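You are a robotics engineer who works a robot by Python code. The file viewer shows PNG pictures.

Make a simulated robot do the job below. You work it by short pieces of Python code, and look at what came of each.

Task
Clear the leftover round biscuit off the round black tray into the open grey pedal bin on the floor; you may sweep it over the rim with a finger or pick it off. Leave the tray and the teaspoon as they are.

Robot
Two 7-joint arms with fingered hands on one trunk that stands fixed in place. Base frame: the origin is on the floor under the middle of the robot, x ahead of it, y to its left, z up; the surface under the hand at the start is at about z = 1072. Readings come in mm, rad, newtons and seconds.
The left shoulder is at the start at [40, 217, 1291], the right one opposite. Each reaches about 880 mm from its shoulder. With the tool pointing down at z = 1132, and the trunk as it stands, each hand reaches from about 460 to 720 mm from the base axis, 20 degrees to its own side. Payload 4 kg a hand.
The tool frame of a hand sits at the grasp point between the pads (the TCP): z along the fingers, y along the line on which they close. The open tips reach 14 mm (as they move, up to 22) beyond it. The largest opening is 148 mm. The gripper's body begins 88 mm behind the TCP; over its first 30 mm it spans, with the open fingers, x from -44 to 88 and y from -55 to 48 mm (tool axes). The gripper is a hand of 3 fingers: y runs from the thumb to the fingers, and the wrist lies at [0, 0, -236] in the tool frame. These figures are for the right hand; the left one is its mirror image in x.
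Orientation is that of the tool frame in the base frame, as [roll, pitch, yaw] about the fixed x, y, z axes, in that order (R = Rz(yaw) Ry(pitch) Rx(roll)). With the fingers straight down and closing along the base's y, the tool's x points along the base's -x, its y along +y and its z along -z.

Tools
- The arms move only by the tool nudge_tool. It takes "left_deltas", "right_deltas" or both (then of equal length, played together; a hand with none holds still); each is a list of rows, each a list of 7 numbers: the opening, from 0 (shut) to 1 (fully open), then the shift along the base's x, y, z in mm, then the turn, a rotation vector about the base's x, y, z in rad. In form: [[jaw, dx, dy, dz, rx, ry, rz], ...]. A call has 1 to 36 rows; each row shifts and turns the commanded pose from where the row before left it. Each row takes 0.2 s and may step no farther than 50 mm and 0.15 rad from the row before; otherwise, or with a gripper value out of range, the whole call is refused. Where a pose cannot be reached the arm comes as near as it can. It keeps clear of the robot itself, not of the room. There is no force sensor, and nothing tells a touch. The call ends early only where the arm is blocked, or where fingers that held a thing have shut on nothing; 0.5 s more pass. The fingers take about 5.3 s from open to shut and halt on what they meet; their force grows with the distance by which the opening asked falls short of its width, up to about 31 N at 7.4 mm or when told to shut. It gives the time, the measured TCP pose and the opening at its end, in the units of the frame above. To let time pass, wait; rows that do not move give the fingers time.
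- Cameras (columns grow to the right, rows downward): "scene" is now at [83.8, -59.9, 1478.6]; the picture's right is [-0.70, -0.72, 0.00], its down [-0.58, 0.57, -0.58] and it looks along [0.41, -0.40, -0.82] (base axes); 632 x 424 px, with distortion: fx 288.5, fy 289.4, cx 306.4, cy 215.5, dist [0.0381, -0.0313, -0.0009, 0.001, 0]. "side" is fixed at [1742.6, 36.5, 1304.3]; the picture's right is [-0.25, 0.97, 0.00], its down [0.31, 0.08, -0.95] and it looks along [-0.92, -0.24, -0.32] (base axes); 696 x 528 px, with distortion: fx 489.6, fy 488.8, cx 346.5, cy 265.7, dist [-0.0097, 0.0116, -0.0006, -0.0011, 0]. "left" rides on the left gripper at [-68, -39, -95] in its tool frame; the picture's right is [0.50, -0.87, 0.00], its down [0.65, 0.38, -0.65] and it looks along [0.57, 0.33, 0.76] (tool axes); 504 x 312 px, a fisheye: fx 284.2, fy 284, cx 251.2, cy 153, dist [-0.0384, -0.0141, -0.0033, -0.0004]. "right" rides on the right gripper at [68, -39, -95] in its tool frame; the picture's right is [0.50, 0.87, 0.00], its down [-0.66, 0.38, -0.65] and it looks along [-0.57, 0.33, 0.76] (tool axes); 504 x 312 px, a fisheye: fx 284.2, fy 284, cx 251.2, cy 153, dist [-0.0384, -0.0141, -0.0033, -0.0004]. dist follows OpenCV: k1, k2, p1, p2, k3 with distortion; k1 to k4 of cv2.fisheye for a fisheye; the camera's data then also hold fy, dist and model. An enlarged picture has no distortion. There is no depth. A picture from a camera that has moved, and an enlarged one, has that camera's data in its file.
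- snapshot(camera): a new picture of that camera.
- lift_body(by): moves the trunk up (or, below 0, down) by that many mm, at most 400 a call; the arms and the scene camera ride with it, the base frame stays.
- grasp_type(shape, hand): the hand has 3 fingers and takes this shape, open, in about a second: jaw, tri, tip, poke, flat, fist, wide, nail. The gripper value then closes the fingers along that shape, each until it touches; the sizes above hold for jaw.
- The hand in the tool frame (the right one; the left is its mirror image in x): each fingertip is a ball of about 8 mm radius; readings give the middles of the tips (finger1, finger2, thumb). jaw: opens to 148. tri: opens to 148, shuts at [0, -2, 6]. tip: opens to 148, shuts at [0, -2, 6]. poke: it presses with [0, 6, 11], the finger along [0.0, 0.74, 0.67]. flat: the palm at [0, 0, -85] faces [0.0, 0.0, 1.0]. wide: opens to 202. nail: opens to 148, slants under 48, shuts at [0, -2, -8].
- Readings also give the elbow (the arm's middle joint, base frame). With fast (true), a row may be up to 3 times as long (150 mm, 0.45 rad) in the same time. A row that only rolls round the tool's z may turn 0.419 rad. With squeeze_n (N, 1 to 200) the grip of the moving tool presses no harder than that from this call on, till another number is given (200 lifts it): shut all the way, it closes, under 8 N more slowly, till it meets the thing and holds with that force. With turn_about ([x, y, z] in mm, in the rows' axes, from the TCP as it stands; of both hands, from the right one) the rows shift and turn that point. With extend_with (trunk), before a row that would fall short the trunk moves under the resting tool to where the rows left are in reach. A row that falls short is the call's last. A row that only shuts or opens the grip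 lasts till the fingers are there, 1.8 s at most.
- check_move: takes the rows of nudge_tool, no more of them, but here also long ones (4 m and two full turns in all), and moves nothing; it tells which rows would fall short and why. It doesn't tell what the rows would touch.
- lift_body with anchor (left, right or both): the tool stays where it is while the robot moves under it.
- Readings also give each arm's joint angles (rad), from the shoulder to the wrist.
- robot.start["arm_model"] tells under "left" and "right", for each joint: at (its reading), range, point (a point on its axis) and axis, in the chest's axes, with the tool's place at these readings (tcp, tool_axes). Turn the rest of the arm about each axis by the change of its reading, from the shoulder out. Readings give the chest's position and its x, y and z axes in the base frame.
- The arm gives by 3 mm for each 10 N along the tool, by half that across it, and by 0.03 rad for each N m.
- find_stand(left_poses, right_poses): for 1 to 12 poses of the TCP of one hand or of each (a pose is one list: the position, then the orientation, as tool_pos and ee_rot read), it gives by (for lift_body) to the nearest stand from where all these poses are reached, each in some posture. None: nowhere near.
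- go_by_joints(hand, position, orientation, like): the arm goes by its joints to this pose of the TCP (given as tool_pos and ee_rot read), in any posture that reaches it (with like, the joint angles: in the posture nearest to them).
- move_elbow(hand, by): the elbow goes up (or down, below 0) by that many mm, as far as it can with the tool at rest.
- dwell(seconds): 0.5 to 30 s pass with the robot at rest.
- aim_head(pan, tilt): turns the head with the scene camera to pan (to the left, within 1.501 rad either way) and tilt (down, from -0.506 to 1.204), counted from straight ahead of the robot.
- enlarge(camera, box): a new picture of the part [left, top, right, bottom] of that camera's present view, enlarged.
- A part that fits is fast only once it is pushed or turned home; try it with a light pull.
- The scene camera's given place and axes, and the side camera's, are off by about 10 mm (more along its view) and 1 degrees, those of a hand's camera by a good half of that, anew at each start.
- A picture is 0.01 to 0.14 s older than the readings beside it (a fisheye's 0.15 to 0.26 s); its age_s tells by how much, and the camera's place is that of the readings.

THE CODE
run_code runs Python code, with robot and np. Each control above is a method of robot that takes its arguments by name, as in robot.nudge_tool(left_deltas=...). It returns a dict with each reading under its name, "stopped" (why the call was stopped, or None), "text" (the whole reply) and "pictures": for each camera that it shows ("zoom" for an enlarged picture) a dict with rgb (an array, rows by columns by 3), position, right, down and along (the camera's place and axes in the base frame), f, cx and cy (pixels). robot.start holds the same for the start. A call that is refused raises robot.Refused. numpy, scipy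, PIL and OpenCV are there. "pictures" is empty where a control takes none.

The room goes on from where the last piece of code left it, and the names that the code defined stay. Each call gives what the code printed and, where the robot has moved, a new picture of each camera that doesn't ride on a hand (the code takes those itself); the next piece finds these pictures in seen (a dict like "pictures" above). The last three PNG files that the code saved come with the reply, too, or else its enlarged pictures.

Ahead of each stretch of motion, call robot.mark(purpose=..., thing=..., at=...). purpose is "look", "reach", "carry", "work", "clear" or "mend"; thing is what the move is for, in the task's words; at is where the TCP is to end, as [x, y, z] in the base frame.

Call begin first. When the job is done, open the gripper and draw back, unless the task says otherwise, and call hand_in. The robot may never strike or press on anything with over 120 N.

Request:
begin()

```text
The code runs in /workdir/runs/start0.
t: 0.0
left_tool_pos: [378.3, -68.3, 1327.2]
left_ee_rot: [3.141, 0.0, 3.141]
left_grip_width: 148.0
left_shape: jaw
left_fingertips: [[-70.9, 41.0, 6.6], [71.2, 40.6, 5.5], [-0.3, -81.7, 6.4]]
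left_joint angles: [2.173, 0.049, -1.445, 1.501, -1.73, 2.164, -0.782]
left_elbow: [341.7, 205.5, 1505.0]
right_tool_pos: [164.4, -589.1, 1312.2]
right_ee_rot: [3.141, -0.002, 3.141]
right_grip_width: 147.9
right_shape: jaw
right_fingertips: [[71.5, 40.9, 6.4], [-70.8, 41.2, 6.6], [0.0, -83.1, 6.8]]
right_joint angles: [2.135, 0.344, 1.044, 1.737, 0.223, 2.189, -1.477]
right_elbow: [315.1, -362.2, 1483.8]
trunk travel left (down, up): [-461.0, 45.0]
chest position: [5.2, -2.6, 1291.2]
chest axes: [[1.0, -0.0004, -0.0038], [0.0004, 1.0, 0.002], [0.0038, -0.002, 1.0]]
head pan, tilt: [-0.773, 0.951]
at 0 s; pictures: scene, side
```

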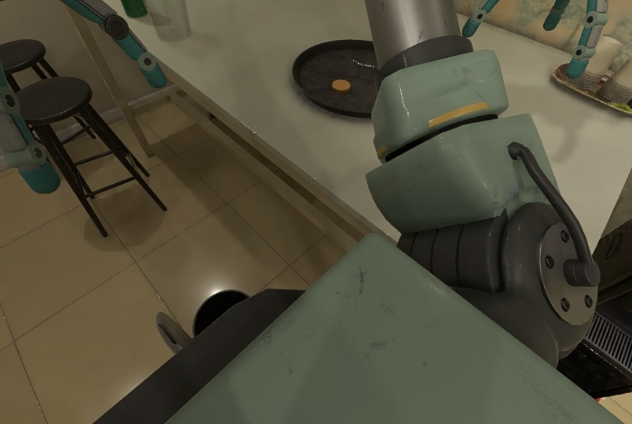

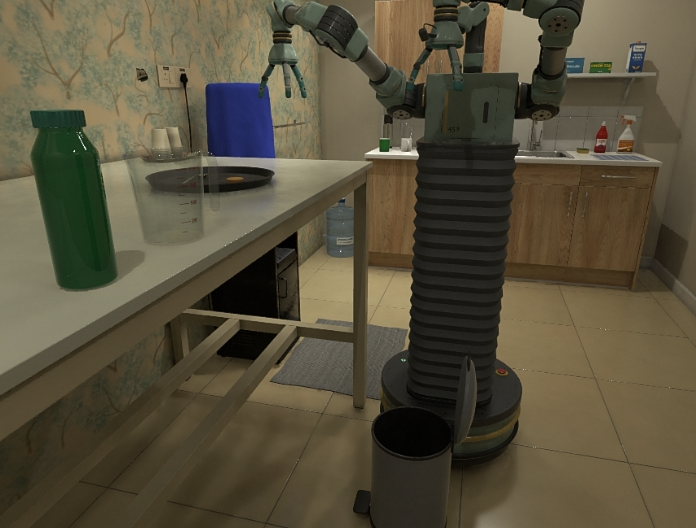

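```python
from PIL import Image
print(robot.start.keys())
for k,v in robot.start['pictures'].items():
    print(k,{a:b for a,b in v.items() if a!='rgb'})
print(robot.start['arm_model'])
z1=robot.enlarge(camera='scene',box=[280,25,400,125])
z2=robot.enlarge(camera='side',box=[135,140,295,220])
z3=robot.enlarge(camera='side',box=[330,340,510,528])
for z in (z1,z2,z3): print({a:b for a,b in z['pictures']['zoom'].items() if a!='rgb'}, z['pictures']['zoom']['rgb'].shape)
```

```text
dict_keys(['stopped', 'text', 't', 'left_tool_pos', 'left_ee_rot', 'left_grip_width', 'left_shape', 'left_fingertips', 'left_joint angles', 'left_elbow', 'right_tool_pos', 'right_ee_rot', 'right_grip_width', 'right_shape', 'right_fingertips', 'right_joint angles', 'right_elbow', 'trunk travel left (down, up)', 'chest position', 'chest axes', 'head pan, tilt', 'pictures', 'arm_model'])
scene {'position': array([  83.8,  -59.9, 1478.6]), 'right': array([-0.699 , -0.7151,  0.0012]), 'down': array([-0.5841,  0.57  , -0.5779]), 'along': array([ 0.4126, -0.4047, -0.8161]), 'f': 288.5, 'cx': 306.4, 'cy': 215.5, 'fy': 289.4, 'dist': array([ 0.0381, -0.0313, -0.0009,  0.001 ,  0.    ]), 'model': 'radial', 'age_s': 0.027}
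right {'position': array([  96.3, -627.7, 1404.6]), 'right': array([-0.4992,  0.8665,  0.0012]), 'down': array([0.6564, 0.3773, 0.6533]), 'along': array([ 0.5656,  0.3269, -0.7571]), 'f': 284.2, 'cx': 251.2, 'cy': 153.0, 'fy': 284.0, 'dist': array([-0.0384, -0.0141, -0.0033, -0.0004]), 'model': 'fisheye', 'age_s': 0.224}
left {'position': array([ 444.8, -107.1, 1422.4]), 'right': array([-0.5   , -0.866 ,  0.0017]), 'down': array([-0.6539,  0.3788,  0.6549]), 'along': array([-0.5679,  0.3263, -0.7557]), 'f': 284.2, 'cx': 251.2, 'cy': 153.0, 'fy': 284.0, 'dist': array([-0.0384, -0.0141, -0.0033, -0.0004]), 'model': 'fisheye', 'age_s': 0.21}
side {'position': array([1742.6,   36.5, 1304.3]), 'right': array([-0.2525,  0.9676,  0.    ]), 'down': array([ 0.3144,  0.082 , -0.9457]), 'along': array([-0.9151, -0.2388, -0.3249]), 'f': 489.6, 'cx': 346.5, 'cy': 265.7, 'fy': 488.8, 'dist': array([-0.0097,  0.0116, -0.0006, -0.0011,  0.    ]), 'model': 'radial', 'age_s': 0.091}
{'left': {'at': [2.17328, 0.04869, -1.44531, 1.50063, -1.72945, 2.16351, -0.78226], 'range': [[-1.15192, 2.96706], [-0.40143, 2.56563], [-2.56563, 2.56563], [0.03491, 2.51327], [-2.86234, 2.86234], [-2.86234, 2.86234], [-3.00197, 3.00197]], 'point': [[35.1, 149.0, 0.7], [35.1, 219.1, 0.5], [125.1, 224.6, 62.9], [334.0, 207.5, 212.3], [361.0, 123.6, 244.4], [365.9, -62.4, 276.8], [366.3, -62.6, 221.8]], 'axis': [[0.0, -1.0, 0.002], [-0.5697, 0.0016, 0.8218], [-0.8209, -0.0497, -0.569], [0.5703, -0.1266, -0.8117], [-0.0261, 0.9848, -0.1719], [0.611, 0.6118, 0.5024], [-0.0067, 0.0031, 1.0]], 'slides': [False, False, False, False, False, False, False], 'tcp': [367.5, -63.2, 41.2], 'tool_axes': [[-1.0, 0.0002, -0.0067], [0.0002, 1.0, -0.0031], [0.0067, -0.0031, -1.0]]}, 'right': {'at': [2.13384, 0.34366, 1.04458, 1.73643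, 0.22253, 2.18812, -1.47585], 'range': [[-1.15192, 2.96706], [-0.40143, 2.56563], [-2.56563, 2.56563], [0.03491, 2.51327], [-2.86234, 2.86234], [-2.86234, 2.86234], [-3.00197, 3.00197]], 'point': [[35.1, -143.8, 1.2], [35.1, -214.0, 1.4], [122.2, -250.8, 56.9], [309.7, -361.2, 194.4], [273.9, -441.5, 226.9], [153.1, -582.7, 261.2], [153.5, -582.8, 206.2]], 'axis': [[0.0, -1.0, 0.002], [0.537, -0.0017, -0.8436], [0.7943, -0.336, 0.5062], [0.3215, -0.4746, -0.8194], [-0.6394, -0.7471, 0.1818], [0.0852, -0.8635, -0.4972], [0.0065, -0.0029, -1.0]], 'slides': [False, False, False, False, False, False, False], 'tcp': [154.6, -583.3, 25.5], 'tool_axes': [[-1.0, 0.0001, -0.0065], [0.0001, 1.0, -0.0028], [0.0065, -0.0029, -1.0]]}}
{'position': array([  83.8,  -59.9, 1478.6]), 'right': array([-0.699 , -0.7151,  0.0012]), 'down': array([-0.5841,  0.57  , -0.5779]), 'along': array([ 0.4126, -0.4047, -0.8161]), 'f': 1238.7, 'cx': 173.1, 'cy': 805.4, 'age_s': 0.027} (421, 632, 3)
{'position': array([1742.6,   36.5, 1304.3]), 'right': array([-0.2525,  0.9676,  0.    ]), 'down': array([ 0.3144,  0.082 , -0.9457]), 'along': array([-0.9151, -0.2388, -0.3249]), 'f': 2129.8, 'cx': 919.7, 'cy': 635.1, 'age_s': 0.091} (524, 696, 3)
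{'position': array([1742.6,   36.5, 1304.3]), 'right': array([-0.2525,  0.9676,  0.    ]), 'down': array([ 0.3144,  0.082 , -0.9457]), 'along': array([-0.9151, -0.2388, -0.3249]), 'f': 1354.4, 'cx': 143.4, 'cy': -206.0, 'age_s': 0.091} (524, 696, 3)
at 0 s; pictures: 002_zoom.png, 003_zoom.png, 004_zoom.png
```

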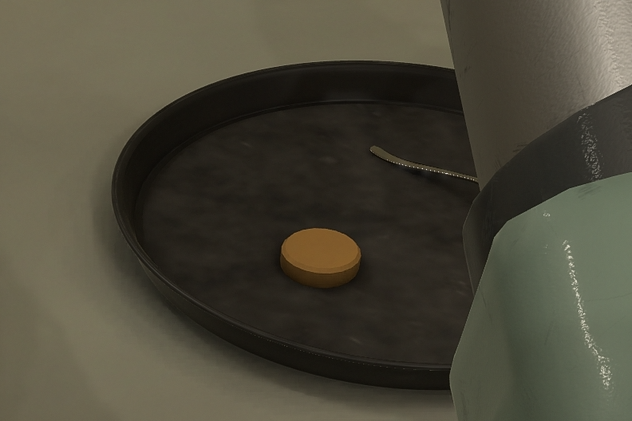

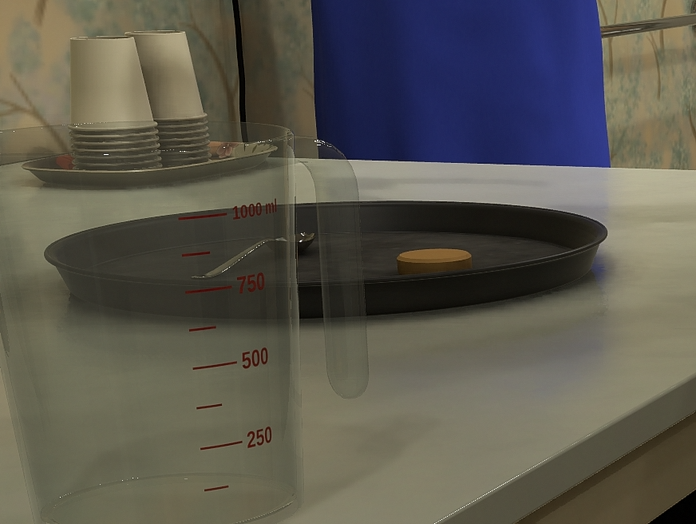

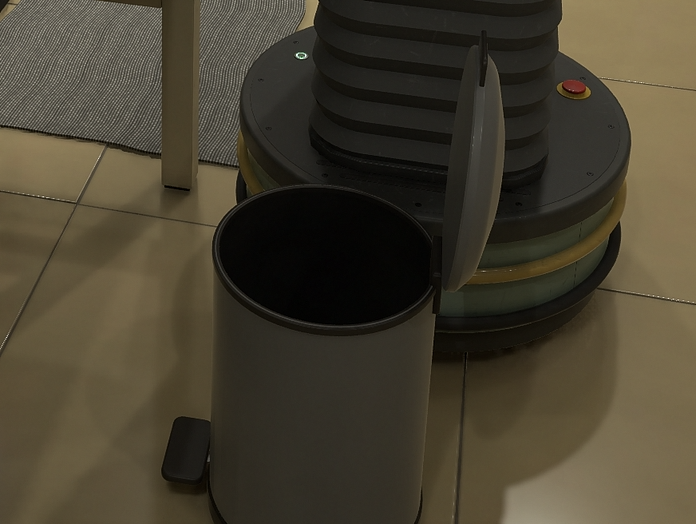

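```python
import cv2
def ray(p,u,v):
    K=np.array([[p['f'],0,p['cx']],[0,p.get('fy',p['f']),p['cy']],[0,0,1.]])
    pt=np.array([[[u,v]]],float)
    m=p.get('model')
    if m=='fisheye': x,y=cv2.fisheye.undistortPoints(pt,K,np.array(p['dist'],float))[0,0]
    elif m: x,y=cv2.undistortPoints(pt,K,np.array(p['dist'],float))[0,0]
    else: x,y=(u-p['cx'])/p['f'],(v-p['cy'])/p['f']
    d=np.array(p['along'])+x*np.array(p['right'])+y*np.array(p['down'])
    return np.array(p['position'],float),d/np.linalg.norm(d)
def onz(p,u,v,z):
    o,d=ray(p,u,v); return o+d*(z-o[2])/d[2]
def tri(*rs):
    A=np.zeros((3,3));b=np.zeros(3)
    for o,d in rs:
        M=np.eye(3)-np.outer(d,d);A+=M;b+=M@o
    x=np.linalg.solve(A,b)
    return x,[float(np.linalg.norm(np.cross(x-o,d))) for o,d in rs]
def proj(p,P):
    P=np.atleast_2d(np.array(P,float))-p['position']
    c=np.stack([P@p['right'],P@p['down'],P@p['along']],1)
    K=np.array([[p['f'],0,p['cx']],[0,p.get('fy',p['f']),p['cy']],[0,0,1.]])
    m=p.get('model')
    if m=='fisheye': return cv2.fisheye.projectPoints(c[None],np.zeros(3),np.zeros(3),K,np.array(p['dist'],float))[0][0]
    return cv2.projectPoints(c,np.zeros(3),np.zeros(3),K,np.array(p['dist'],float) if m else None)[0][:,0]
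np.set_printoptions(precision=1,suppress=True)
Z1,Z2,Z3=[z['pictures']['zoom'] for z in (z1,z2,z3)]
print('biscuit top',tri(ray(Z1,320.5,248),ray(Z2,434,255)))
for z in (1080,1090): print(onz(Z1,320.5,248,z),onz(Z2,434,255,z))
S=robot.start['pictures']
for k in ('left','right'): Image.fromarray(S[k]['rgb']).resize((1008,624),Image.LANCZOS).save(k+'.png')
z4=robot.enlarge(camera='scene',box=[140,270,290,370]); Z4=z4['pictures']['zoom']
Image.fromarray(Z4['rgb']).save('z4.png')
```

```text
biscuit top (array([ 509.2, -598.8, 1087. ]), [7.977897895918153, 7.977897895918047])
[ 508.5 -595.  1080. ] [ 430.  -644.6 1080. ]
[ 497.8 -581.6 1090. ] [ 488.5 -614.3 1090. ]
at 0 s; pictures: left.png, right.png, z4.png
```

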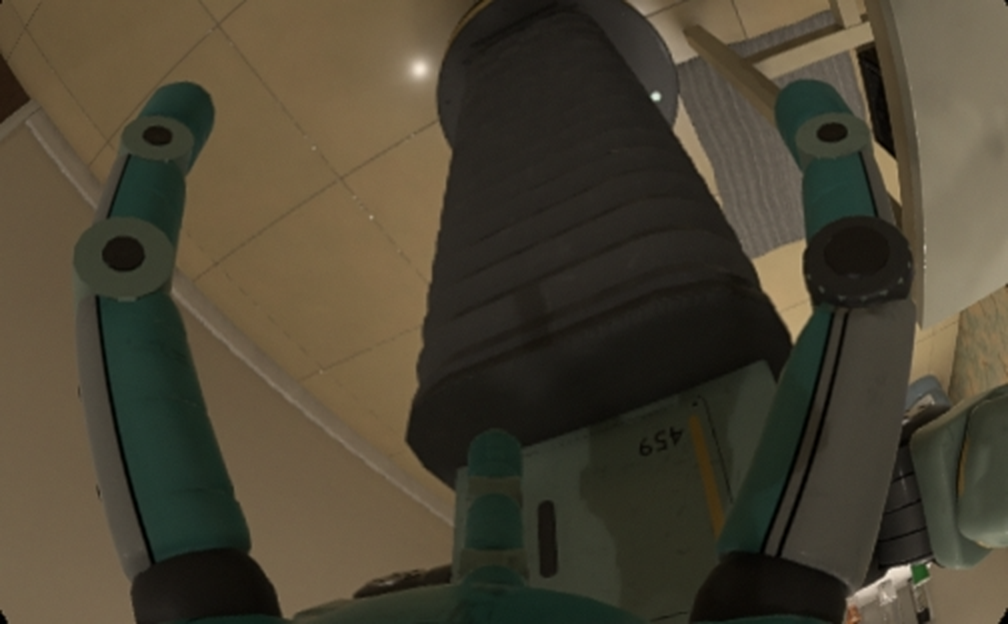

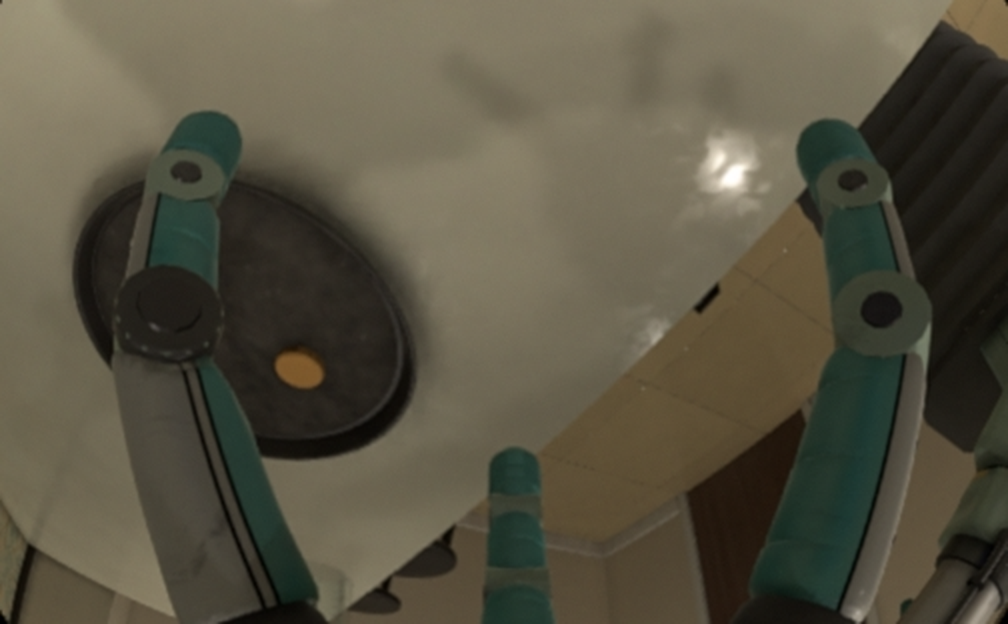

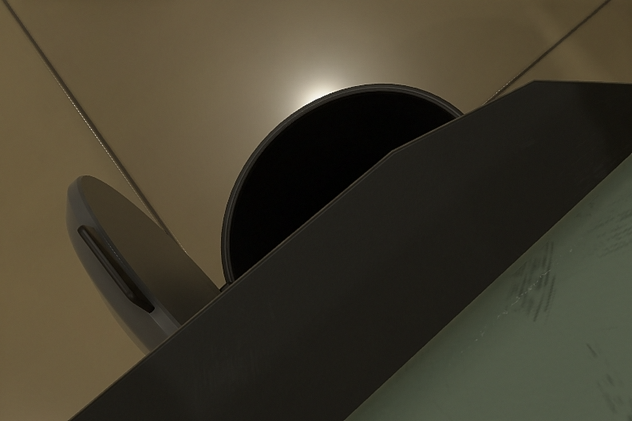

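```python
from scipy.optimize import least_squares
R0=S['right']
print('biscuit',tri(ray(Z1,320.5,248),ray(Z2,434,255),ray(R0,149.5,185)))
print('biscuit',tri(ray(Z1,320.5,248),ray(R0,149.5,185)))
print(onz(R0,149.5,185,1088))
rim3=[(213,255),(229,213),(270,191),(315,184),(370,193),(415,219),(438,262),(420,305),(380,328),(330,334),(280,324),(235,295)]
rim4=[(221,260),(226,217),(245,170),(285,122),(330,94),(380,84),(425,91),(462,112)]
def fitc(ps):
    ps=np.array(ps)[:,:2]
    r=least_squares(lambda c:np.linalg.norm(ps-c[:2],axis=1)-c[2],[*ps.mean(0),100]); return r.x,np.abs(r.fun).max()
for z in (240,260,280,300,320,340):
    print(z,fitc([onz(Z3,*p,z) for p in rim3]),fitc([onz(Z4,*p,z) for p in rim4]))
tr1=[(112,195),(130,138),(190,92),(270,68),(350,61),(440,67),(130,250),(190,307),(270,347),(360,366),(440,369)]
tr2=[(44,254),(100,224),(200,209),(400,201),(520,206),(607,231),(560,254),(450,276),(300,283),(150,279)]
for z in (1085,1095,1105):
    print(z,fitc([onz(Z1,*p,z) for p in tr1]),fitc([onz(Z2,*p,z) for p in tr2]))
print('biscuit w',onz(Z1,281,252,1088),onz(Z1,361,252,1088),np.linalg.norm(onz(Z1,281,252,1088)-onz(Z1,361,252,1088)))
print('spoon',onz(Z1,372,149,1085),onz(Z1,478,180,1080))
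SC=S['scene']
print('edge',[onz(SC,*p,1072) for p in [(160,62),(250,131),(380,231)]])
print('edge side',[onz(S['side'],*p,1072) for p in [(372,163),(0,384),(280,159)]])
```

```text
biscuit (array([ 504.1, -602.9, 1082.6]), [9.212015390895802, 10.618940104895808, 9.167697992499109])
biscuit (array([ 514.7, -605.9, 1068.4]), [4.229849347737201, 4.229849347737044])
[ 484.  -607.1 1088. ]
240 (array([353.1, -97.7, 138.4]), np.float64(3.2676469636758156)) (array([556.6, -59.9, 136.4]), np.float64(1.0731165564588991))
260 (array([379.2, -95.2, 135.8]), np.float64(3.2062423346555136)) (array([548.9, -59.9, 134.2]), np.float64(1.0557886584636265))
280 (array([405.3, -92.7, 133.2]), np.float64(3.144837735760916)) (array([541.3, -59.9, 132. ]), np.float64(1.0384607677959252))
300 (array([431.4, -90.1, 130.6]), np.float64(3.0834330803419903)) (array([533.7, -59.9, 129.8]), np.float64(1.021132877859543))
320 (array([457.5, -87.6, 128. ]), np.float64(3.022028454696212)) (array([526. , -59.9, 127.6]), np.float64(1.003804974469034))
340 (array([483.6, -85.1, 125.4]), np.float64(2.9606238308173545)) (array([518.4, -59.9, 125.4]), np.float64(0.9864770908127269))
1085 (array([ 511.6, -663.3,  170.9]), np.float64(3.5948567735208314)) (array([ 403.8, -735.9,  191.7]), np.float64(10.012514946654278))
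1095 (array([ 500.7, -648. ,  166.6]), np.float64(3.503524028815292)) (array([ 464.9, -700.7,  182.9]), np.float64(9.555947917337079))
1105 (array([ 489.8, -632.7,  162.2]), np.float64(3.412191288031039)) (array([ 525.9, -665.5,  174.2]), np.float64(9.09938089291768))
biscuit w [ 512.8 -565.2 1088. ] [ 481.3 -597.6 1088. ] 45.238010933601316
spoon [ 554.8 -694.4 1085. ] [ 491.1 -720.5 1080. ]
edge [array([ 930.2, -332.2, 1072. ]), array([ 534.4, -330.2, 1072. ]), array([ 181.6, -326.9, 1072. ])]
edge side [array([ -88.1, -342. , 1072. ]), array([1465.9, -342.2, 1072. ]), array([-118.7, -724.3, 1072. ])]
at 0 s; pictures: none, as the robot has not moved
```

```python
za=robot.enlarge(camera='scene',box=[315,68,369,104])['pictures']['zoom']
zb=robot.enlarge(camera='side',box=[205,160,265,200])['pictures']['zoom']
zc=robot.enlarge(camera='side',box=[245,0,485,180])['pictures']['zoom']
for z in (za,zb,zc): print(z['f'],z['cx'],z['cy'],z['rgb'].shape)
print(robot.check_move(right_deltas=[[0.5,339,-11,-140,0,0,0],[0.5,0,0,-78,0,0,0],[0.5,0,0,80,0,0,0],[0.5,10,530,0,0,0,0],[0.5,0,0,-480,0,0,0]])['text'])
print(robot.find_stand(right_poses=[[512,-72,420,3.141,0,3.141]])['text'])
```

```text
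3398.5 -100.0 1718.7 (421, 632, 3)
5677.5 1640.6 1257.0 (524, 696, 3)
1417.5 293.6 771.8 (524, 696, 3)
right hand would fall short: row 4, 5 (row 4: the arm would meet the other arm; short by 278.0 mm and 0.0 rad; another posture of the arm reaches the last pose; with extend_with the robot looks for a place from which the rows are in reach)
right fingertips at the last pose, as now bent (base frame): [[441.0, -27.0, 689.0], [583.0, -27.0, 689.0], [512.0, -150.0, 689.0]]
by: -400.0
at 0 s; pictures: scene, side, 006_zoom.png, 007_zoom.png, 008_zoom.png
```

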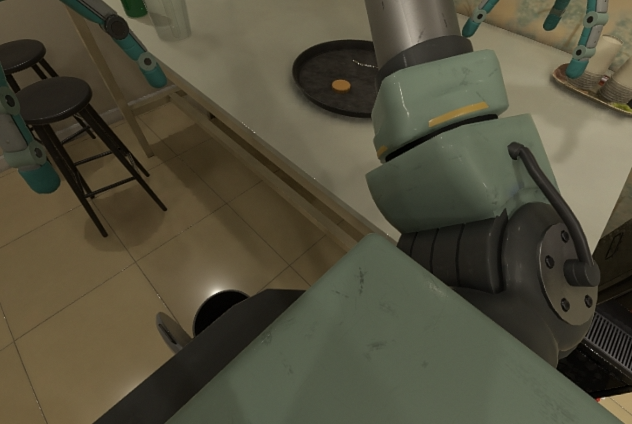

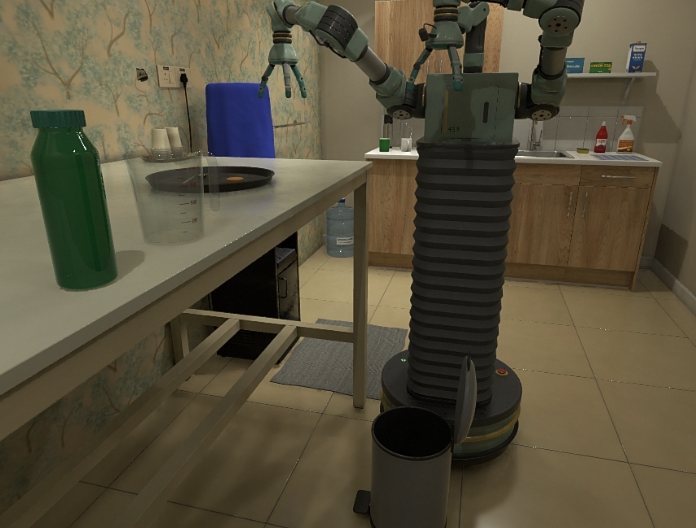

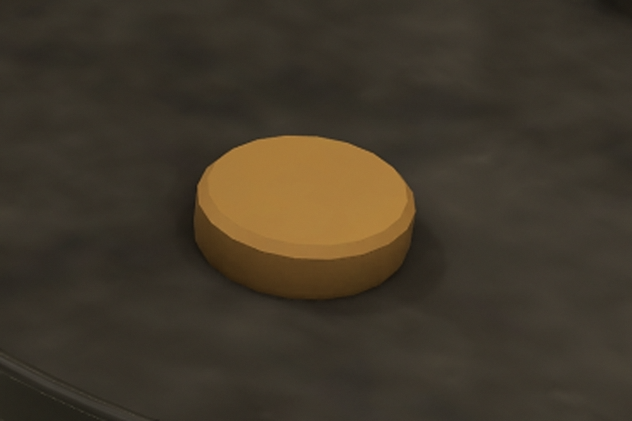

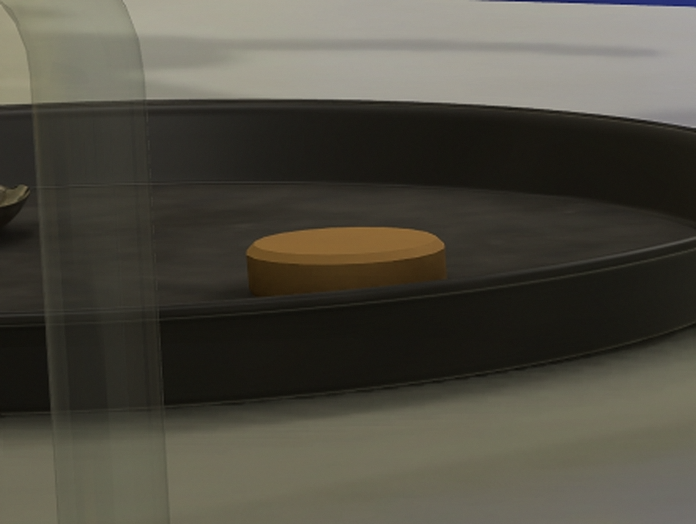

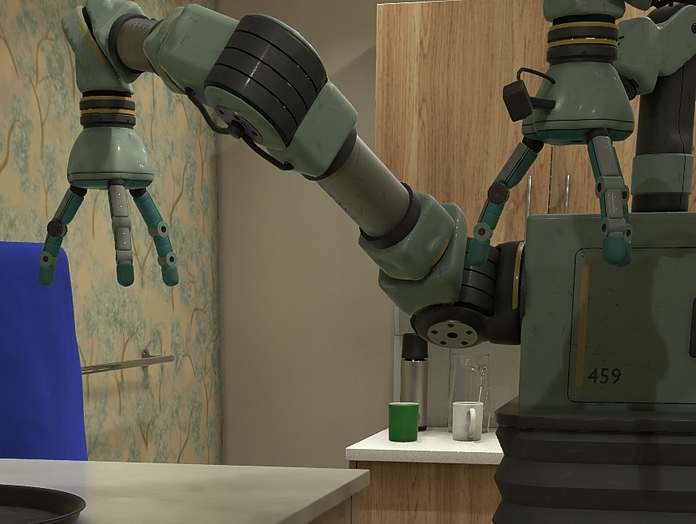

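```python
from scipy.spatial.transform import Rotation as Ro
def tips(r,h):
    R=Ro.from_euler('xyz',r[h+'_ee_rot']).as_matrix()
    return np.array(r[h+'_tool_pos'])+np.array(r[h+'_fingertips'])@R.T
st=robot.start
print(tips(st,'right'),tips(st,'left'))
print(proj(zc,tips(st,'right')),proj(zc,tips(st,'left')))
print('scene',proj(SC,tips(st,'right')),proj(SC,tips(st,'left')))
print('hand',2*proj(R0,tips(st,'right')))
# thickness
c=onz(za,306,190,1089);print(c)
for dz in (0,2,10,12,14):
    a=np.linspace(0,2*np.pi,200)
    q=proj(za,c+np.stack([22.5*np.cos(a),22.5*np.sin(a),-dz+0*a],1));print(dz,q.min(0),q.max(0))
zd=robot.enlarge(camera='scene',box=[450,0,600,100])['pictures']['zoom']
ze=robot.enlarge(camera='scene',box=[0,50,220,200])['pictures']['zoom']
print(proj(zd,tips(st,'right')),proj(ze,tips(st,'left')))
```

```text
[[  92.9 -548.2 1306. ]
 [ 235.2 -547.9 1305.5]
 [ 164.3 -672.2 1305.4]] [[ 449.2  -27.3 1320.6]
 [ 307.1  -27.7 1321.7]
 [ 378.6 -150.  1320.8]]
[[165.4 283.3]
 [121.  283.6]
 [ 41.2 283.8]] [[608.1 264.3]
 [615.4 265.1]
 [474.1 265.6]]
scene [[595.6  59.7]
 [483.5  20.6]
 [567.1  12.5]] [[  5.6 103. ]
 [ 54.5 185.1]
 [162.4  80.5]]
hand [[836.9 132.2]
 [501.3 478.5]
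 [161.3 132.5]]
[ 498.5 -583.  1089. ]
0 [196.8 130.3] [415.6 251.7]
2 [196.1 139.4] [414.3 260.9]
10 [193.3 175.4] [409.6 297.1]
12 [192.6 184.3] [408.4 306.1]
14 [192.  193.2] [407.2 315. ]
[[591.1 254.6]
 [133.5 107.5]
 [477.5  65.6]] [[ 28.9 152.1]
 [173.4 380.5]
 [470.9  94.1]]
at 0 s; pictures: 012_zoom.png, 013_zoom.png
```

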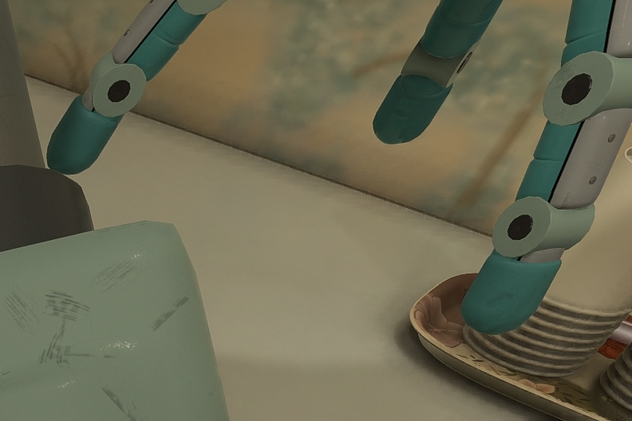

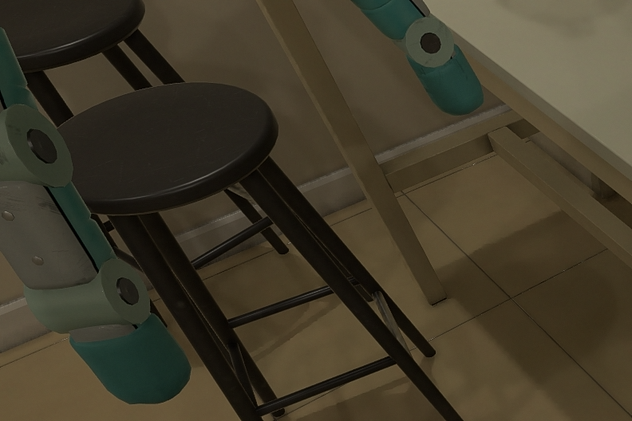

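```python
def adj(p,e):
    q=dict(p);B=np.stack([p['right'],p['down'],p['along']],1)
    B2=B@Ro.from_rotvec(e[3:]).as_matrix()
    q['position']=np.array(p['position'])+B@e[:3];q['right'],q['down'],q['along']=B2.T
    return q
def ang(p,uv,P):
    o,d=ray(p,*uv);w=P-o;w=w/np.linalg.norm(w);return d-w
TR,TL=tips(st,'right'),tips(st,'left')
known=[('side',zc,(171,279),TR[0],.0015),('side',zc,(125,278),TR[1],.0015),('side',zc,(46,279),TR[2],.0015),('side',zc,(477,257),TL[2],.002),('side',zc,(613,256),TL[0],.002),
('scene',zd,(492,303),TR[0],.005),('scene',zd,(69,152),TR[1],.005),('scene',zd,(398,120),TR[2],.005),('scene',ze,(460,92),TL[2],.007),('scene',ze,(153,368),TL[1],.008),
('hand',R0,(414,75.5),TR[0],.012),('hand',R0,(257,236),TR[1],.012),('hand',R0,(104,72),TR[2],.012)]
bis=[('scene',za,(306,190),.002),('side',zb,(346,241),.001),('hand',R0,(149.3,184.7),.003)]
tray=[('scene',Z1,p) for p in tr1]+[('side',Z2,p) for p in tr2]
binr=[('side',Z3,p) for p in rim3]+[('scene',Z4,p) for p in rim4]
edge=[('scene',SC,p) for p in [(160,62),(250,131),(380,231)]]+[('side',S['side'],p) for p in [(372,163),(0,384)]]
aa=np.linspace(0,2*np.pi,1440)
def circ_res(p,uv,c):
    o,d=ray(p,*uv);P=o+d*(c[2]-o[2])/d[2];v=P[:2]-c[:2];n=np.r_[v/np.linalg.norm(v),0]
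    Q=c[:3]+c[3]*n;t=np.cross([0,0,1],n);m=np.cross(t,d);m/=np.linalg.norm(m)
    return (Q-o)@m/np.linalg.norm(Q-o)
def res(x):
    E={'scene':x[0:6],'side':x[6:12],'hand':x[12:18]};r=[]
    for k,s in (('scene',1),('side',1),('hand',.6)): r+=list(E[k]/(s*np.array([8,8,15,.014,.014,.014])))
    for k,p,uv,P,s in known: r+=list(ang(adj(p,E[k]),uv,P)/s)
    for k,p,uv,s in bis: r+=list(ang(adj(p,E[k]),uv,x[18:21])/s)
    for k,p,uv in tray: r.append(circ_res(adj(p,E[k]),uv,x[21:25])/.004)
    for k,p,uv in binr: r.append(circ_res(adj(p,E[k]),uv,x[25:29])/.003)
    for k,p,uv in edge:
        P=onz(adj(p,E[k]),*uv,x[31]);r.append((P[1]-x[29]-x[30]*P[0])/4)
    r.append((x[31]-1072)/4)
    return np.array(r)
x0=np.r_[np.zeros(18),503,-600,1088,500,-660,1098,168,512,-72,355,123,-335,0,1072]
sol=least_squares(res,x0,x_scale='jac');X=sol.x
def show(sol):
    X=sol.x;sd=np.sqrt(np.diag(np.linalg.inv(sol.jac.T@sol.jac)))
    for i,k in enumerate(('scene','side','hand')): print(k,X[6*i:6*i+3],np.degrees(X[6*i+3:6*i+6]))
    print('biscuit',X[18:21],sd[18:21],'tray',X[21:25],'bin',X[25:29],sd[25:29],'edge',X[29],X[30],X[31],'cost',sol.cost)
show(sol)
for dy in (150,200,250):
  print(dy,robot.check_move(right_deltas=[[0.5,339,-11,-140,0,0,0],[0.5,0,0,-78,0,0,0],[0.5,0,0,80,0,0,0],[0.5,10,400,0,0,0,0],[0.5,0,125,-150,0,0,0],[0.5,0,0,-280,0,0,0]],
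   left_deltas=[[1,0,0,0,0,0,0]]*3+[[1,0,dy,0,0,0,0]]+[[1,0,0,0,0,0,0]]*2)['text'])
```

```text
scene [  3.7   2.9 -10.6] [ 0.3  1.5 -0.8]
side [1.  2.9 0. ] [-0.1 -0.2 -0. ]
hand [ -4.5  -0.9 -12.2] [-0.3 -0.1 -0.3]
biscuit [ 498.2 -614.4 1086.2] [2.7 2.1 2.1] tray [ 496.8 -683.7 1094.   176.7] bin [492.5 -88.6 338.7 124.3] [6.7 4.4 5.8 1.9] edge -344.42176431655236 0.0002203754219185659 1068.579881903044 cost 9.274627150163367
150 right hand would fall short: row 4, 5, 6 (row 4: the arm would meet the robot's body; short by 111.0 mm and 0.0 rad; another posture of the arm reaches the last pose; with extend_with the robot looks for a place from which the rows are in reach)
left fingertips at the last pose, as now bent (base frame): [[447.0, 124.0, 1323.0], [305.0, 124.0, 1323.0], [376.0, 1.0, 1323.0]]
right fingertips at the last pose, as now bent (base frame): [[441.0, -32.0, 739.0], [583.0, -32.0, 739.0], [512.0, -155.0, 739.0]]
200 right hand would fall short: row 4, 5, 6 (row 4: joint 2, 6 at its end (1 is at the shoulder); short by 109.0 mm and 0.0 rad; another posture of the arm reaches the last pose; with extend_with the robot looks for a place from which the rows are in reach)
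left fingertips at the last pose, as now bent (base frame): [[447.0, 174.0, 1323.0], [305.0, 174.0, 1323.0], [376.0, 51.0, 1323.0]]
right fingertips at the last pose, as now bent (base frame): [[441.0, -32.0, 739.0], [583.0, -32.0, 739.0], [512.0, -155.0, 739.0]]
250 right hand would fall short: row 4, 5, 6 (row 4: joint 2, 6 at its end (1 is at the shoulder); short by 109.0 mm and 0.0 rad; another posture of the arm reaches the last pose; with extend_with the robot looks for a place from which the rows are in reach)
left fingertips at the last pose, as now bent (base frame): [[447.0, 224.0, 1323.0], [305.0, 224.0, 1323.0], [376.0, 101.0, 1323.0]]
right fingertips at the last pose, as now bent (base frame): [[441.0, -32.0, 739.0], [583.0, -32.0, 739.0], [512.0, -155.0, 739.0]]
at 0 s; pictures: scene, side
```

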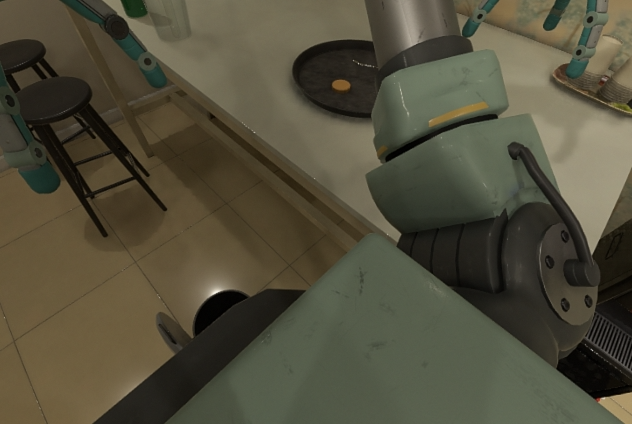

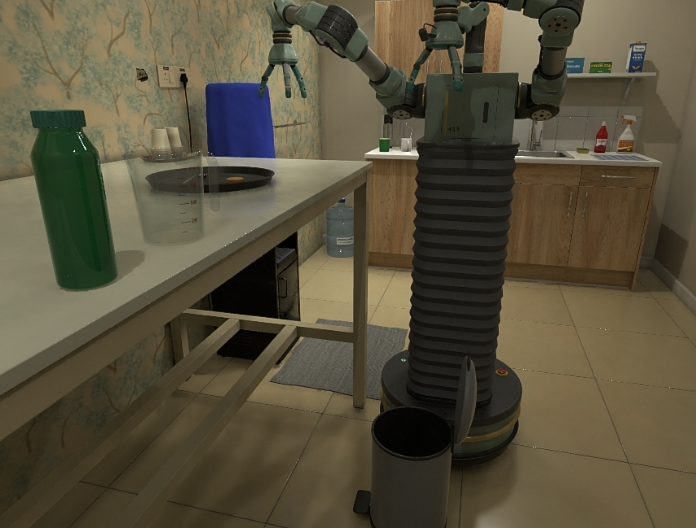

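```python
AM=robot.start['arm_model']
def fk(h,q,r=st):
    m=AM[h];T=np.eye(4);pts=[]
    for i in range(7):
        p=np.array(m['point'][i]);a=np.array(m['axis'][i]);a=a/np.linalg.norm(a)
        pts.append(T[:3,:3]@p+T[:3,3])
        R=Ro.from_rotvec(a*(q[i]-m['at'][i])).as_matrix();A=np.eye(4);A[:3,:3]=R;A[:3,3]=p-R@p;T=T@A
    C=np.array(r['chest axes']).T;c=np.array(r['chest position'])
    return C@(T[:3,:3]@m['tcp']+T[:3,3])+c, C@T[:3,:3]@np.array(m['tool_axes']).T, np.array(pts)@C.T+c
def ik(h,q,P,R):
    q=np.array(q,float);lo,hi=np.array(AM[h]['range']).T
    def f(x):
        p,r,_=fk(h,x);return np.r_[(p-P),300*Ro.from_matrix(r@R.T).as_rotvec(),3*(x-q)]
    s=least_squares(f,np.clip(q,lo+1e-4,hi-1e-4),bounds=(lo,hi));return s.x,np.linalg.norm(s.fun[:6])
RD=np.diag([-1.,1,-1])
def sim(way):
    q=st['right_joint angles'];cur=np.r_[st['right_tool_pos'],0]
    for w in way:
        w=np.array(w,float)
        for s in np.linspace(0,1,8)[1:]:
            p=cur+(w-cur)*s;q,e=ik('right',q,p[:3],Ro.from_euler('z',p[3]).as_matrix()@RD)
        cur=w;print(w,np.round(q,2).tolist(),fk('right',q)[2][3],round(e,1))
def chk(way,ld=(0,250,0),li=3):
    cur=np.r_[st['right_tool_pos'],0];rows=[]
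    for w in way:
        d=np.array(w)-cur;cur=np.array(w,float);rows.append([.5,*d[:3],0,0,d[3]])
    L=[[1,0,0,0,0,0,0] for _ in rows];L[li]=[1,*ld,0,0,0]
    print(robot.check_move(right_deltas=np.array(rows).tolist(),left_deltas=L)['text'].split('\n')[0:2])
w1=[[498,-614,1160,0],[498,-614,1096,0],[498,-614,1160,0],[570,-430,1160,0],[590,-240,1150,0],[560,-150,1000,0],[493,-89,720,0]]
sim(w1);chk(w1)
w2=[[498,-614,1160,0],[498,-614,1096,0],[498,-614,1160,0],[590,-430,1160,0.2],[620,-240,1140,0.4],[600,-150,950,0.6],[493,-89,720,0.7]]
sim(w2);chk(w2)
```

```text
[ 498. -614. 1160.    0.] [1.55, 0.42, 1.0, 0.82, 0.96, 2.58, -0.62] [ 364.  -388.2 1300.3] 0.1
[ 498. -614. 1096.    0.] [1.39, 0.4, 1.0, 0.89, 1.15, 2.51, -0.56] [ 363.5 -383.8 1248.5] 0.0
[ 498. -614. 1160.    0.] [1.55, 0.42, 1.0, 0.82, 0.96, 2.58, -0.62] [ 364.  -388.2 1300.6] 0.0
[ 570. -430. 1160.    0.] [1.51, -0.03, 1.04, 1.11, 0.74, 2.69, -0.56] [ 406.4 -232.2 1285.8] 0.0
[ 590. -240. 1150.    0.] [1.44, -0.4, 0.95, 1.25, 0.6, 2.86, -0.45] [ 385.4  -96.6 1263.8] 1.2
[ 560. -150. 1000.    0.] [0.93, -0.4, 0.45, 1.33, 1.15, 2.86, -0.07] [ 331.1  -86.  1111.2] 23.5
[493. -89. 720.   0.] [0.46, -0.39, 0.28, 1.12, 2.1, 1.83, 0.93] [217.2 -84.4 999.5] 0.0
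['right hand would fall short: row 6, 7 (row 6: joint 2, 6 at its end (1 is at the shoulder); short by 179.0 mm and 0.0 rad; another posture of the arm reaches the last pose; with extend_with the robot looks for a place from which the rows are in reach)', 'left fingertips at the last pose, as now bent (base frame): [[447.0, 224.0, 1323.0], [305.0, 224.0, 1323.0], [376.0, 101.0, 1323.0]]']
[ 498. -614. 1160.    0.] [1.55, 0.42, 1.0, 0.82, 0.96, 2.58, -0.62] [ 364.  -388.2 1300.3] 0.1
[ 498. -614. 1096.    0.] [1.39, 0.4, 1.0, 0.89, 1.15, 2.51, -0.56] [ 363.5 -383.8 1248.5] 0.0
[ 498. -614. 1160.    0.] [1.55, 0.42, 1.0, 0.82, 0.96, 2.58, -0.62] [ 364.  -388.2 1300.6] 0.0
[ 590.  -430.  1160.     0.2] [1.53, 0.02, 1.01, 0.97, 0.84, 2.65, -0.62] [ 405.4 -248.2 1291.4] 0.0
[ 620.  -240.  1140.     0.4] [1.45, -0.34, 0.95, 1.06, 0.84, 2.69, -0.57] [ 392.6 -118.5 1268.4] 0.0
[ 600.  -150.   950.     0.6] [0.96, -0.4, 0.55, 1.15, 1.49, 2.44, -0.27] [ 336.2  -88.5 1117.8] 0.0
[493.  -89.  720.    0.7] [0.46, -0.4, 0.3, 1.12, 2.09, 1.82, 0.22] [ 217.5  -82.1 1000.7] 0.0
['every row is in reach', 'left fingertips at the last pose, as now bent (base frame): [[447.0, 224.0, 1323.0], [305.0, 224.0, 1323.0], [376.0, 101.0, 1323.0]]']
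at 0 s; pictures: scene, side
```

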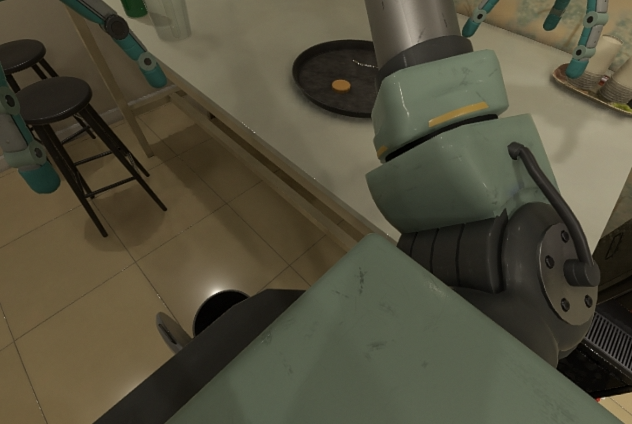

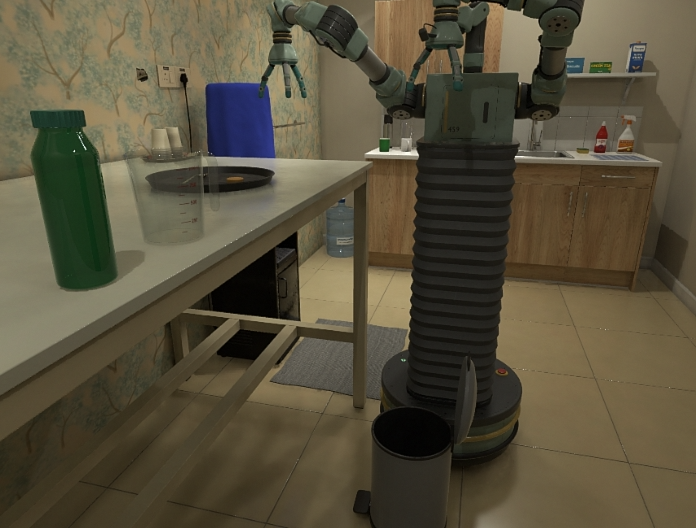

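```python
def ease(n):
    s=(1-np.cos(np.linspace(0,np.pi,n+1)))/2;return np.diff(s)
def line(d,n,g):
    return [[float(g),*(np.array(d,float)*w).tolist(),0,0,0] for w in ease(n)]
robot.mark(purpose='reach',thing='round biscuit',at=[498,-614,1097])
d=np.array([498,-614,1145])-np.array(st['right_tool_pos'])
r1=robot.nudge_tool(right_deltas=line(d,14,0.5))
print(r1['text'])
s1=robot.snapshot(camera='right');H1=s1['pictures']['right'];print(s1['text'])
Image.fromarray(H1['rgb']).resize((1512,936),Image.LANCZOS).save('h1.png')
Ha=adj(H1,X[12:18]);print(3*proj(Ha,tips(r1,'right')),3*proj(Ha,X[18:21]))
```

```text
t: 4.1
left_tool_pos: [378.5, -68.3, 1327.1]
left_ee_rot: [3.141, -0.001, 3.141]
left_grip_width: 148.0
left_shape: jaw
left_fingertips: [[-70.9, 41.0, 6.6], [71.2, 40.6, 5.5], [-0.3, -81.7, 6.4]]
left_joint angles: [2.171, 0.049, -1.443, 1.508, -1.73, 2.161, -0.775]
left_elbow: [342.7, 202.0, 1503.0]
right_tool_pos: [497.0, -611.0, 1147.5]
right_ee_rot: [3.141, -0.002, 3.141]
right_grip_width: 73.7
right_shape: jaw
right_fingertips: [[39.0, 22.6, 5.6], [-39.1, 22.7, 5.9], [-0.6, -43.9, 6.2]]
right_joint angles: [1.56, 0.36, 1.129, 0.909, 0.909, 2.461, -0.6]
right_elbow: [371.2, -370.6, 1300.2]
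right joints allow a turn about the tool's z of: [3.84, -3.316]
trunk travel left (down, up): [-461.0, 45.0]
chest position: [5.1, -1.9, 1291.5]
chest axes: [[1.0, 0.0, -0.0047], [0.0, 1.0, 0.002], [0.0047, -0.002, 1.0]]
head pan, tilt: [-0.773, 0.951]
taken
[[1045.   303.7]
 [ 780.3  593.7]
 [ 535.8  302.1]] [[762.7 253.6]]
at 4 s; pictures: scene, side, h1.png
```

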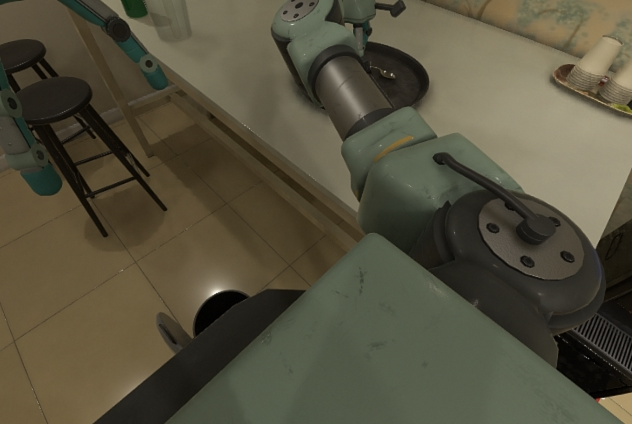

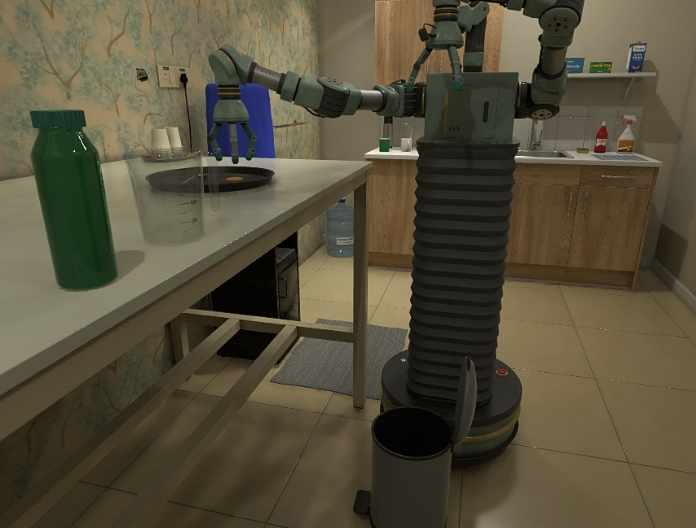

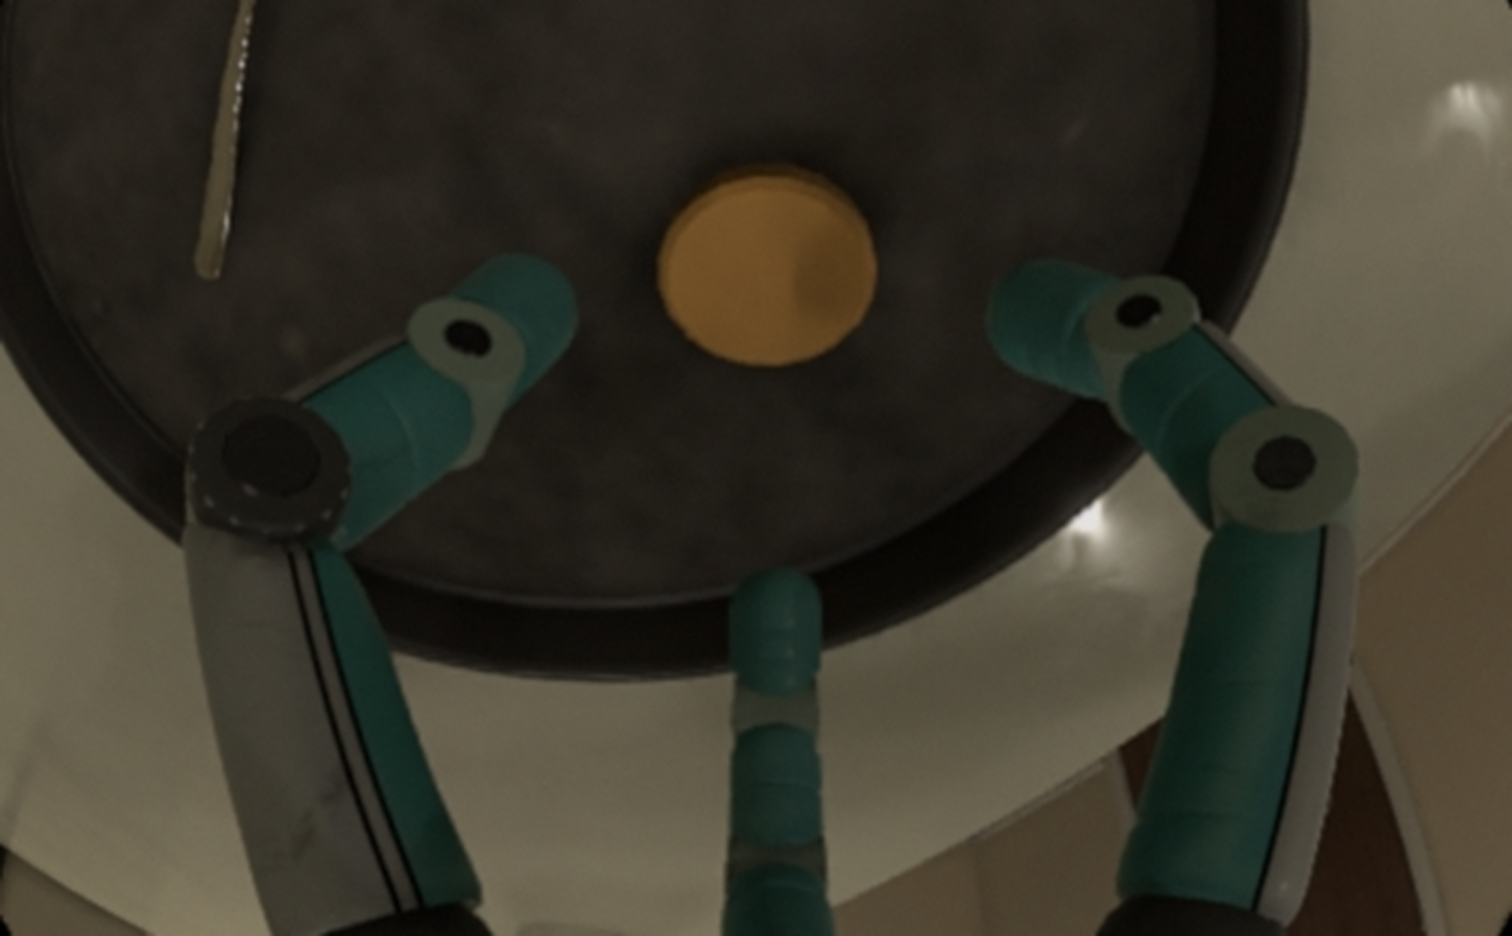

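```python
zf=robot.enlarge(camera='side',box=[200,143,270,196])['pictures']['zoom']
T1=tips(r1,'right');print(T1)
print(proj(adj(zf,X[6:12]),T1),proj(adj(zf,X[6:12]),X[18:21]),zf['f'])
zg=robot.enlarge(camera='scene',box=[350,35,440,115])['pictures']['zoom']
print(H1['position'],r1['right_tool_pos'],R0['position'],st['right_tool_pos'])
```

```text
[[ 458.  -588.4 1142. ]
 [ 536.1 -588.3 1141.5]
 [ 497.6 -654.9 1141.3]]
[[480.2 135. ]
 [353.8 169.2]
 [201.4 146.7]] [[346.5 349.3]] 4828.8
[ 431.  -650.  1241.5] [497.0, -611.0, 1147.5] [  96.3 -627.7 1404.6] [164.4, -589.1, 1312.2]
at 4 s; pictures: 024_zoom.png, 025_zoom.png
```

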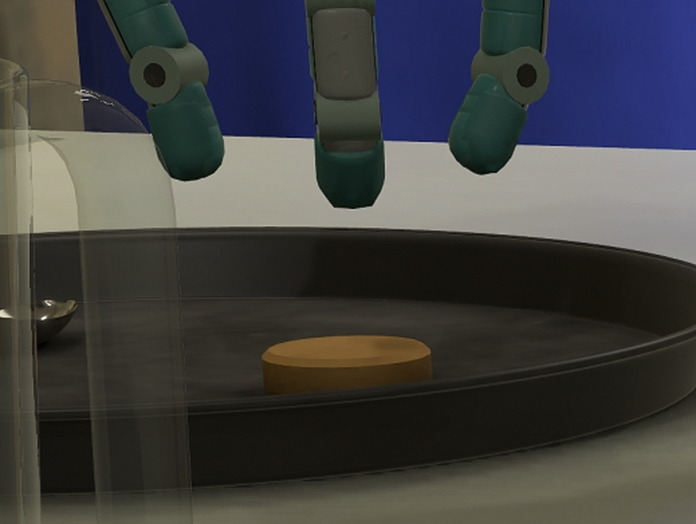

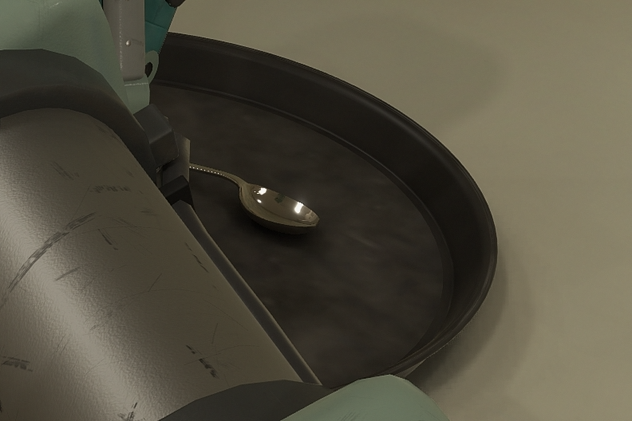

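```python
known+=[('side',zf,(480,144),T1[0],.0008),('side',zf,(350,177),T1[1],.0008),('side',zf,(193,150),T1[2],.0008),
('hand',H1,(1044/3-.33,316/3-.33),T1[0],.008),('hand',H1,(776/3-.33,612/3-.33),T1[1],.008),('hand',H1,(522/3-.33,311/3-.33),T1[2],.008)]
bis+=[('hand',H1,(767.5/3-.33,273/3-.33),.003),('side',zf,(346,348),.0005)]
sol=least_squares(res,X,x_scale='jac');X=sol.x;show(sol)
Ha=adj(H1,X[12:18]);zt=X[20]
print(fitc([onz(Ha,u/3-.33,v/3-.33,zt-1.5) for u,v in [(658,270),(877,270),(767,177),(767,366),(690,337),(845,337),(690,205),(845,205)]]))
zaa=adj(za,X[0:6]);c=onz(zaa,306,190,zt)
for dz in (0,2,10,12,14):
    q=proj(zaa,c+np.stack([23*np.cos(a),23*np.sin(a),-dz+0*a],1));print(dz,q.min(0),q.max(0))
```

```text
scene [  4.7   3.8 -10.2] [ 0.5  1.3 -0.8]
side [ 3.5 -0.6  4.6] [-0.2 -0.3  0. ]
hand [ -3.3  -3.4 -10.9] [-0.7 -0.2 -0.6]
biscuit [ 499.3 -612.2 1088.5] [0.9 0.7 0.8] tray [ 497.3 -682.1 1096.3  176.7] bin [494.6 -89.  344.6 123.6] [5.  3.2 4.4 1.8] edge -344.4167008937955 -0.00020227580115289153 1069.557432201806 cost 15.741384220228998
(array([ 501. , -611.1,   23.5]), np.float64(0.14227242032415788))
0 [198.9 132.2] [413.3 249.7]
2 [198. 141.] [411.9 258.6]
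10 [194.3 175.8] [406.3 293.6]
12 [193.4 184.4] [404.9 302.3]
14 [192.5 193. ] [403.6 310.9]
at 4 s; pictures: none, as the robot has not moved
```

```python
robot.mark(purpose='reach',thing='round biscuit',at=[500,-611.5,1090.5])
r2=robot.nudge_tool(right_deltas=line([3,-0.5,-57],6,0.5))
print(r2['stopped'],r2['right_tool_pos'],r2['right_ee_rot'],r2['right_fingertips'])
H2=robot.snapshot(camera='right')['pictures']['right']
Image.fromarray(H2['rgb']).resize((1008,624),Image.LANCZOS).save('h2.png')
zh=robot.enlarge(camera='side',box=[200,143,270,196])['pictures']['zoom'];Image.fromarray(zh['rgb']).save('zh.png')
```

```text
None [499.0, -613.9, 1090.2] [3.141, -0.002, 3.14] [[38.6, 22.9, 5.7], [-39.7, 21.9, 6.6], [-0.6, -43.9, 6.2]]
at 6 s; pictures: scene, side, h2.png, zh.png
```

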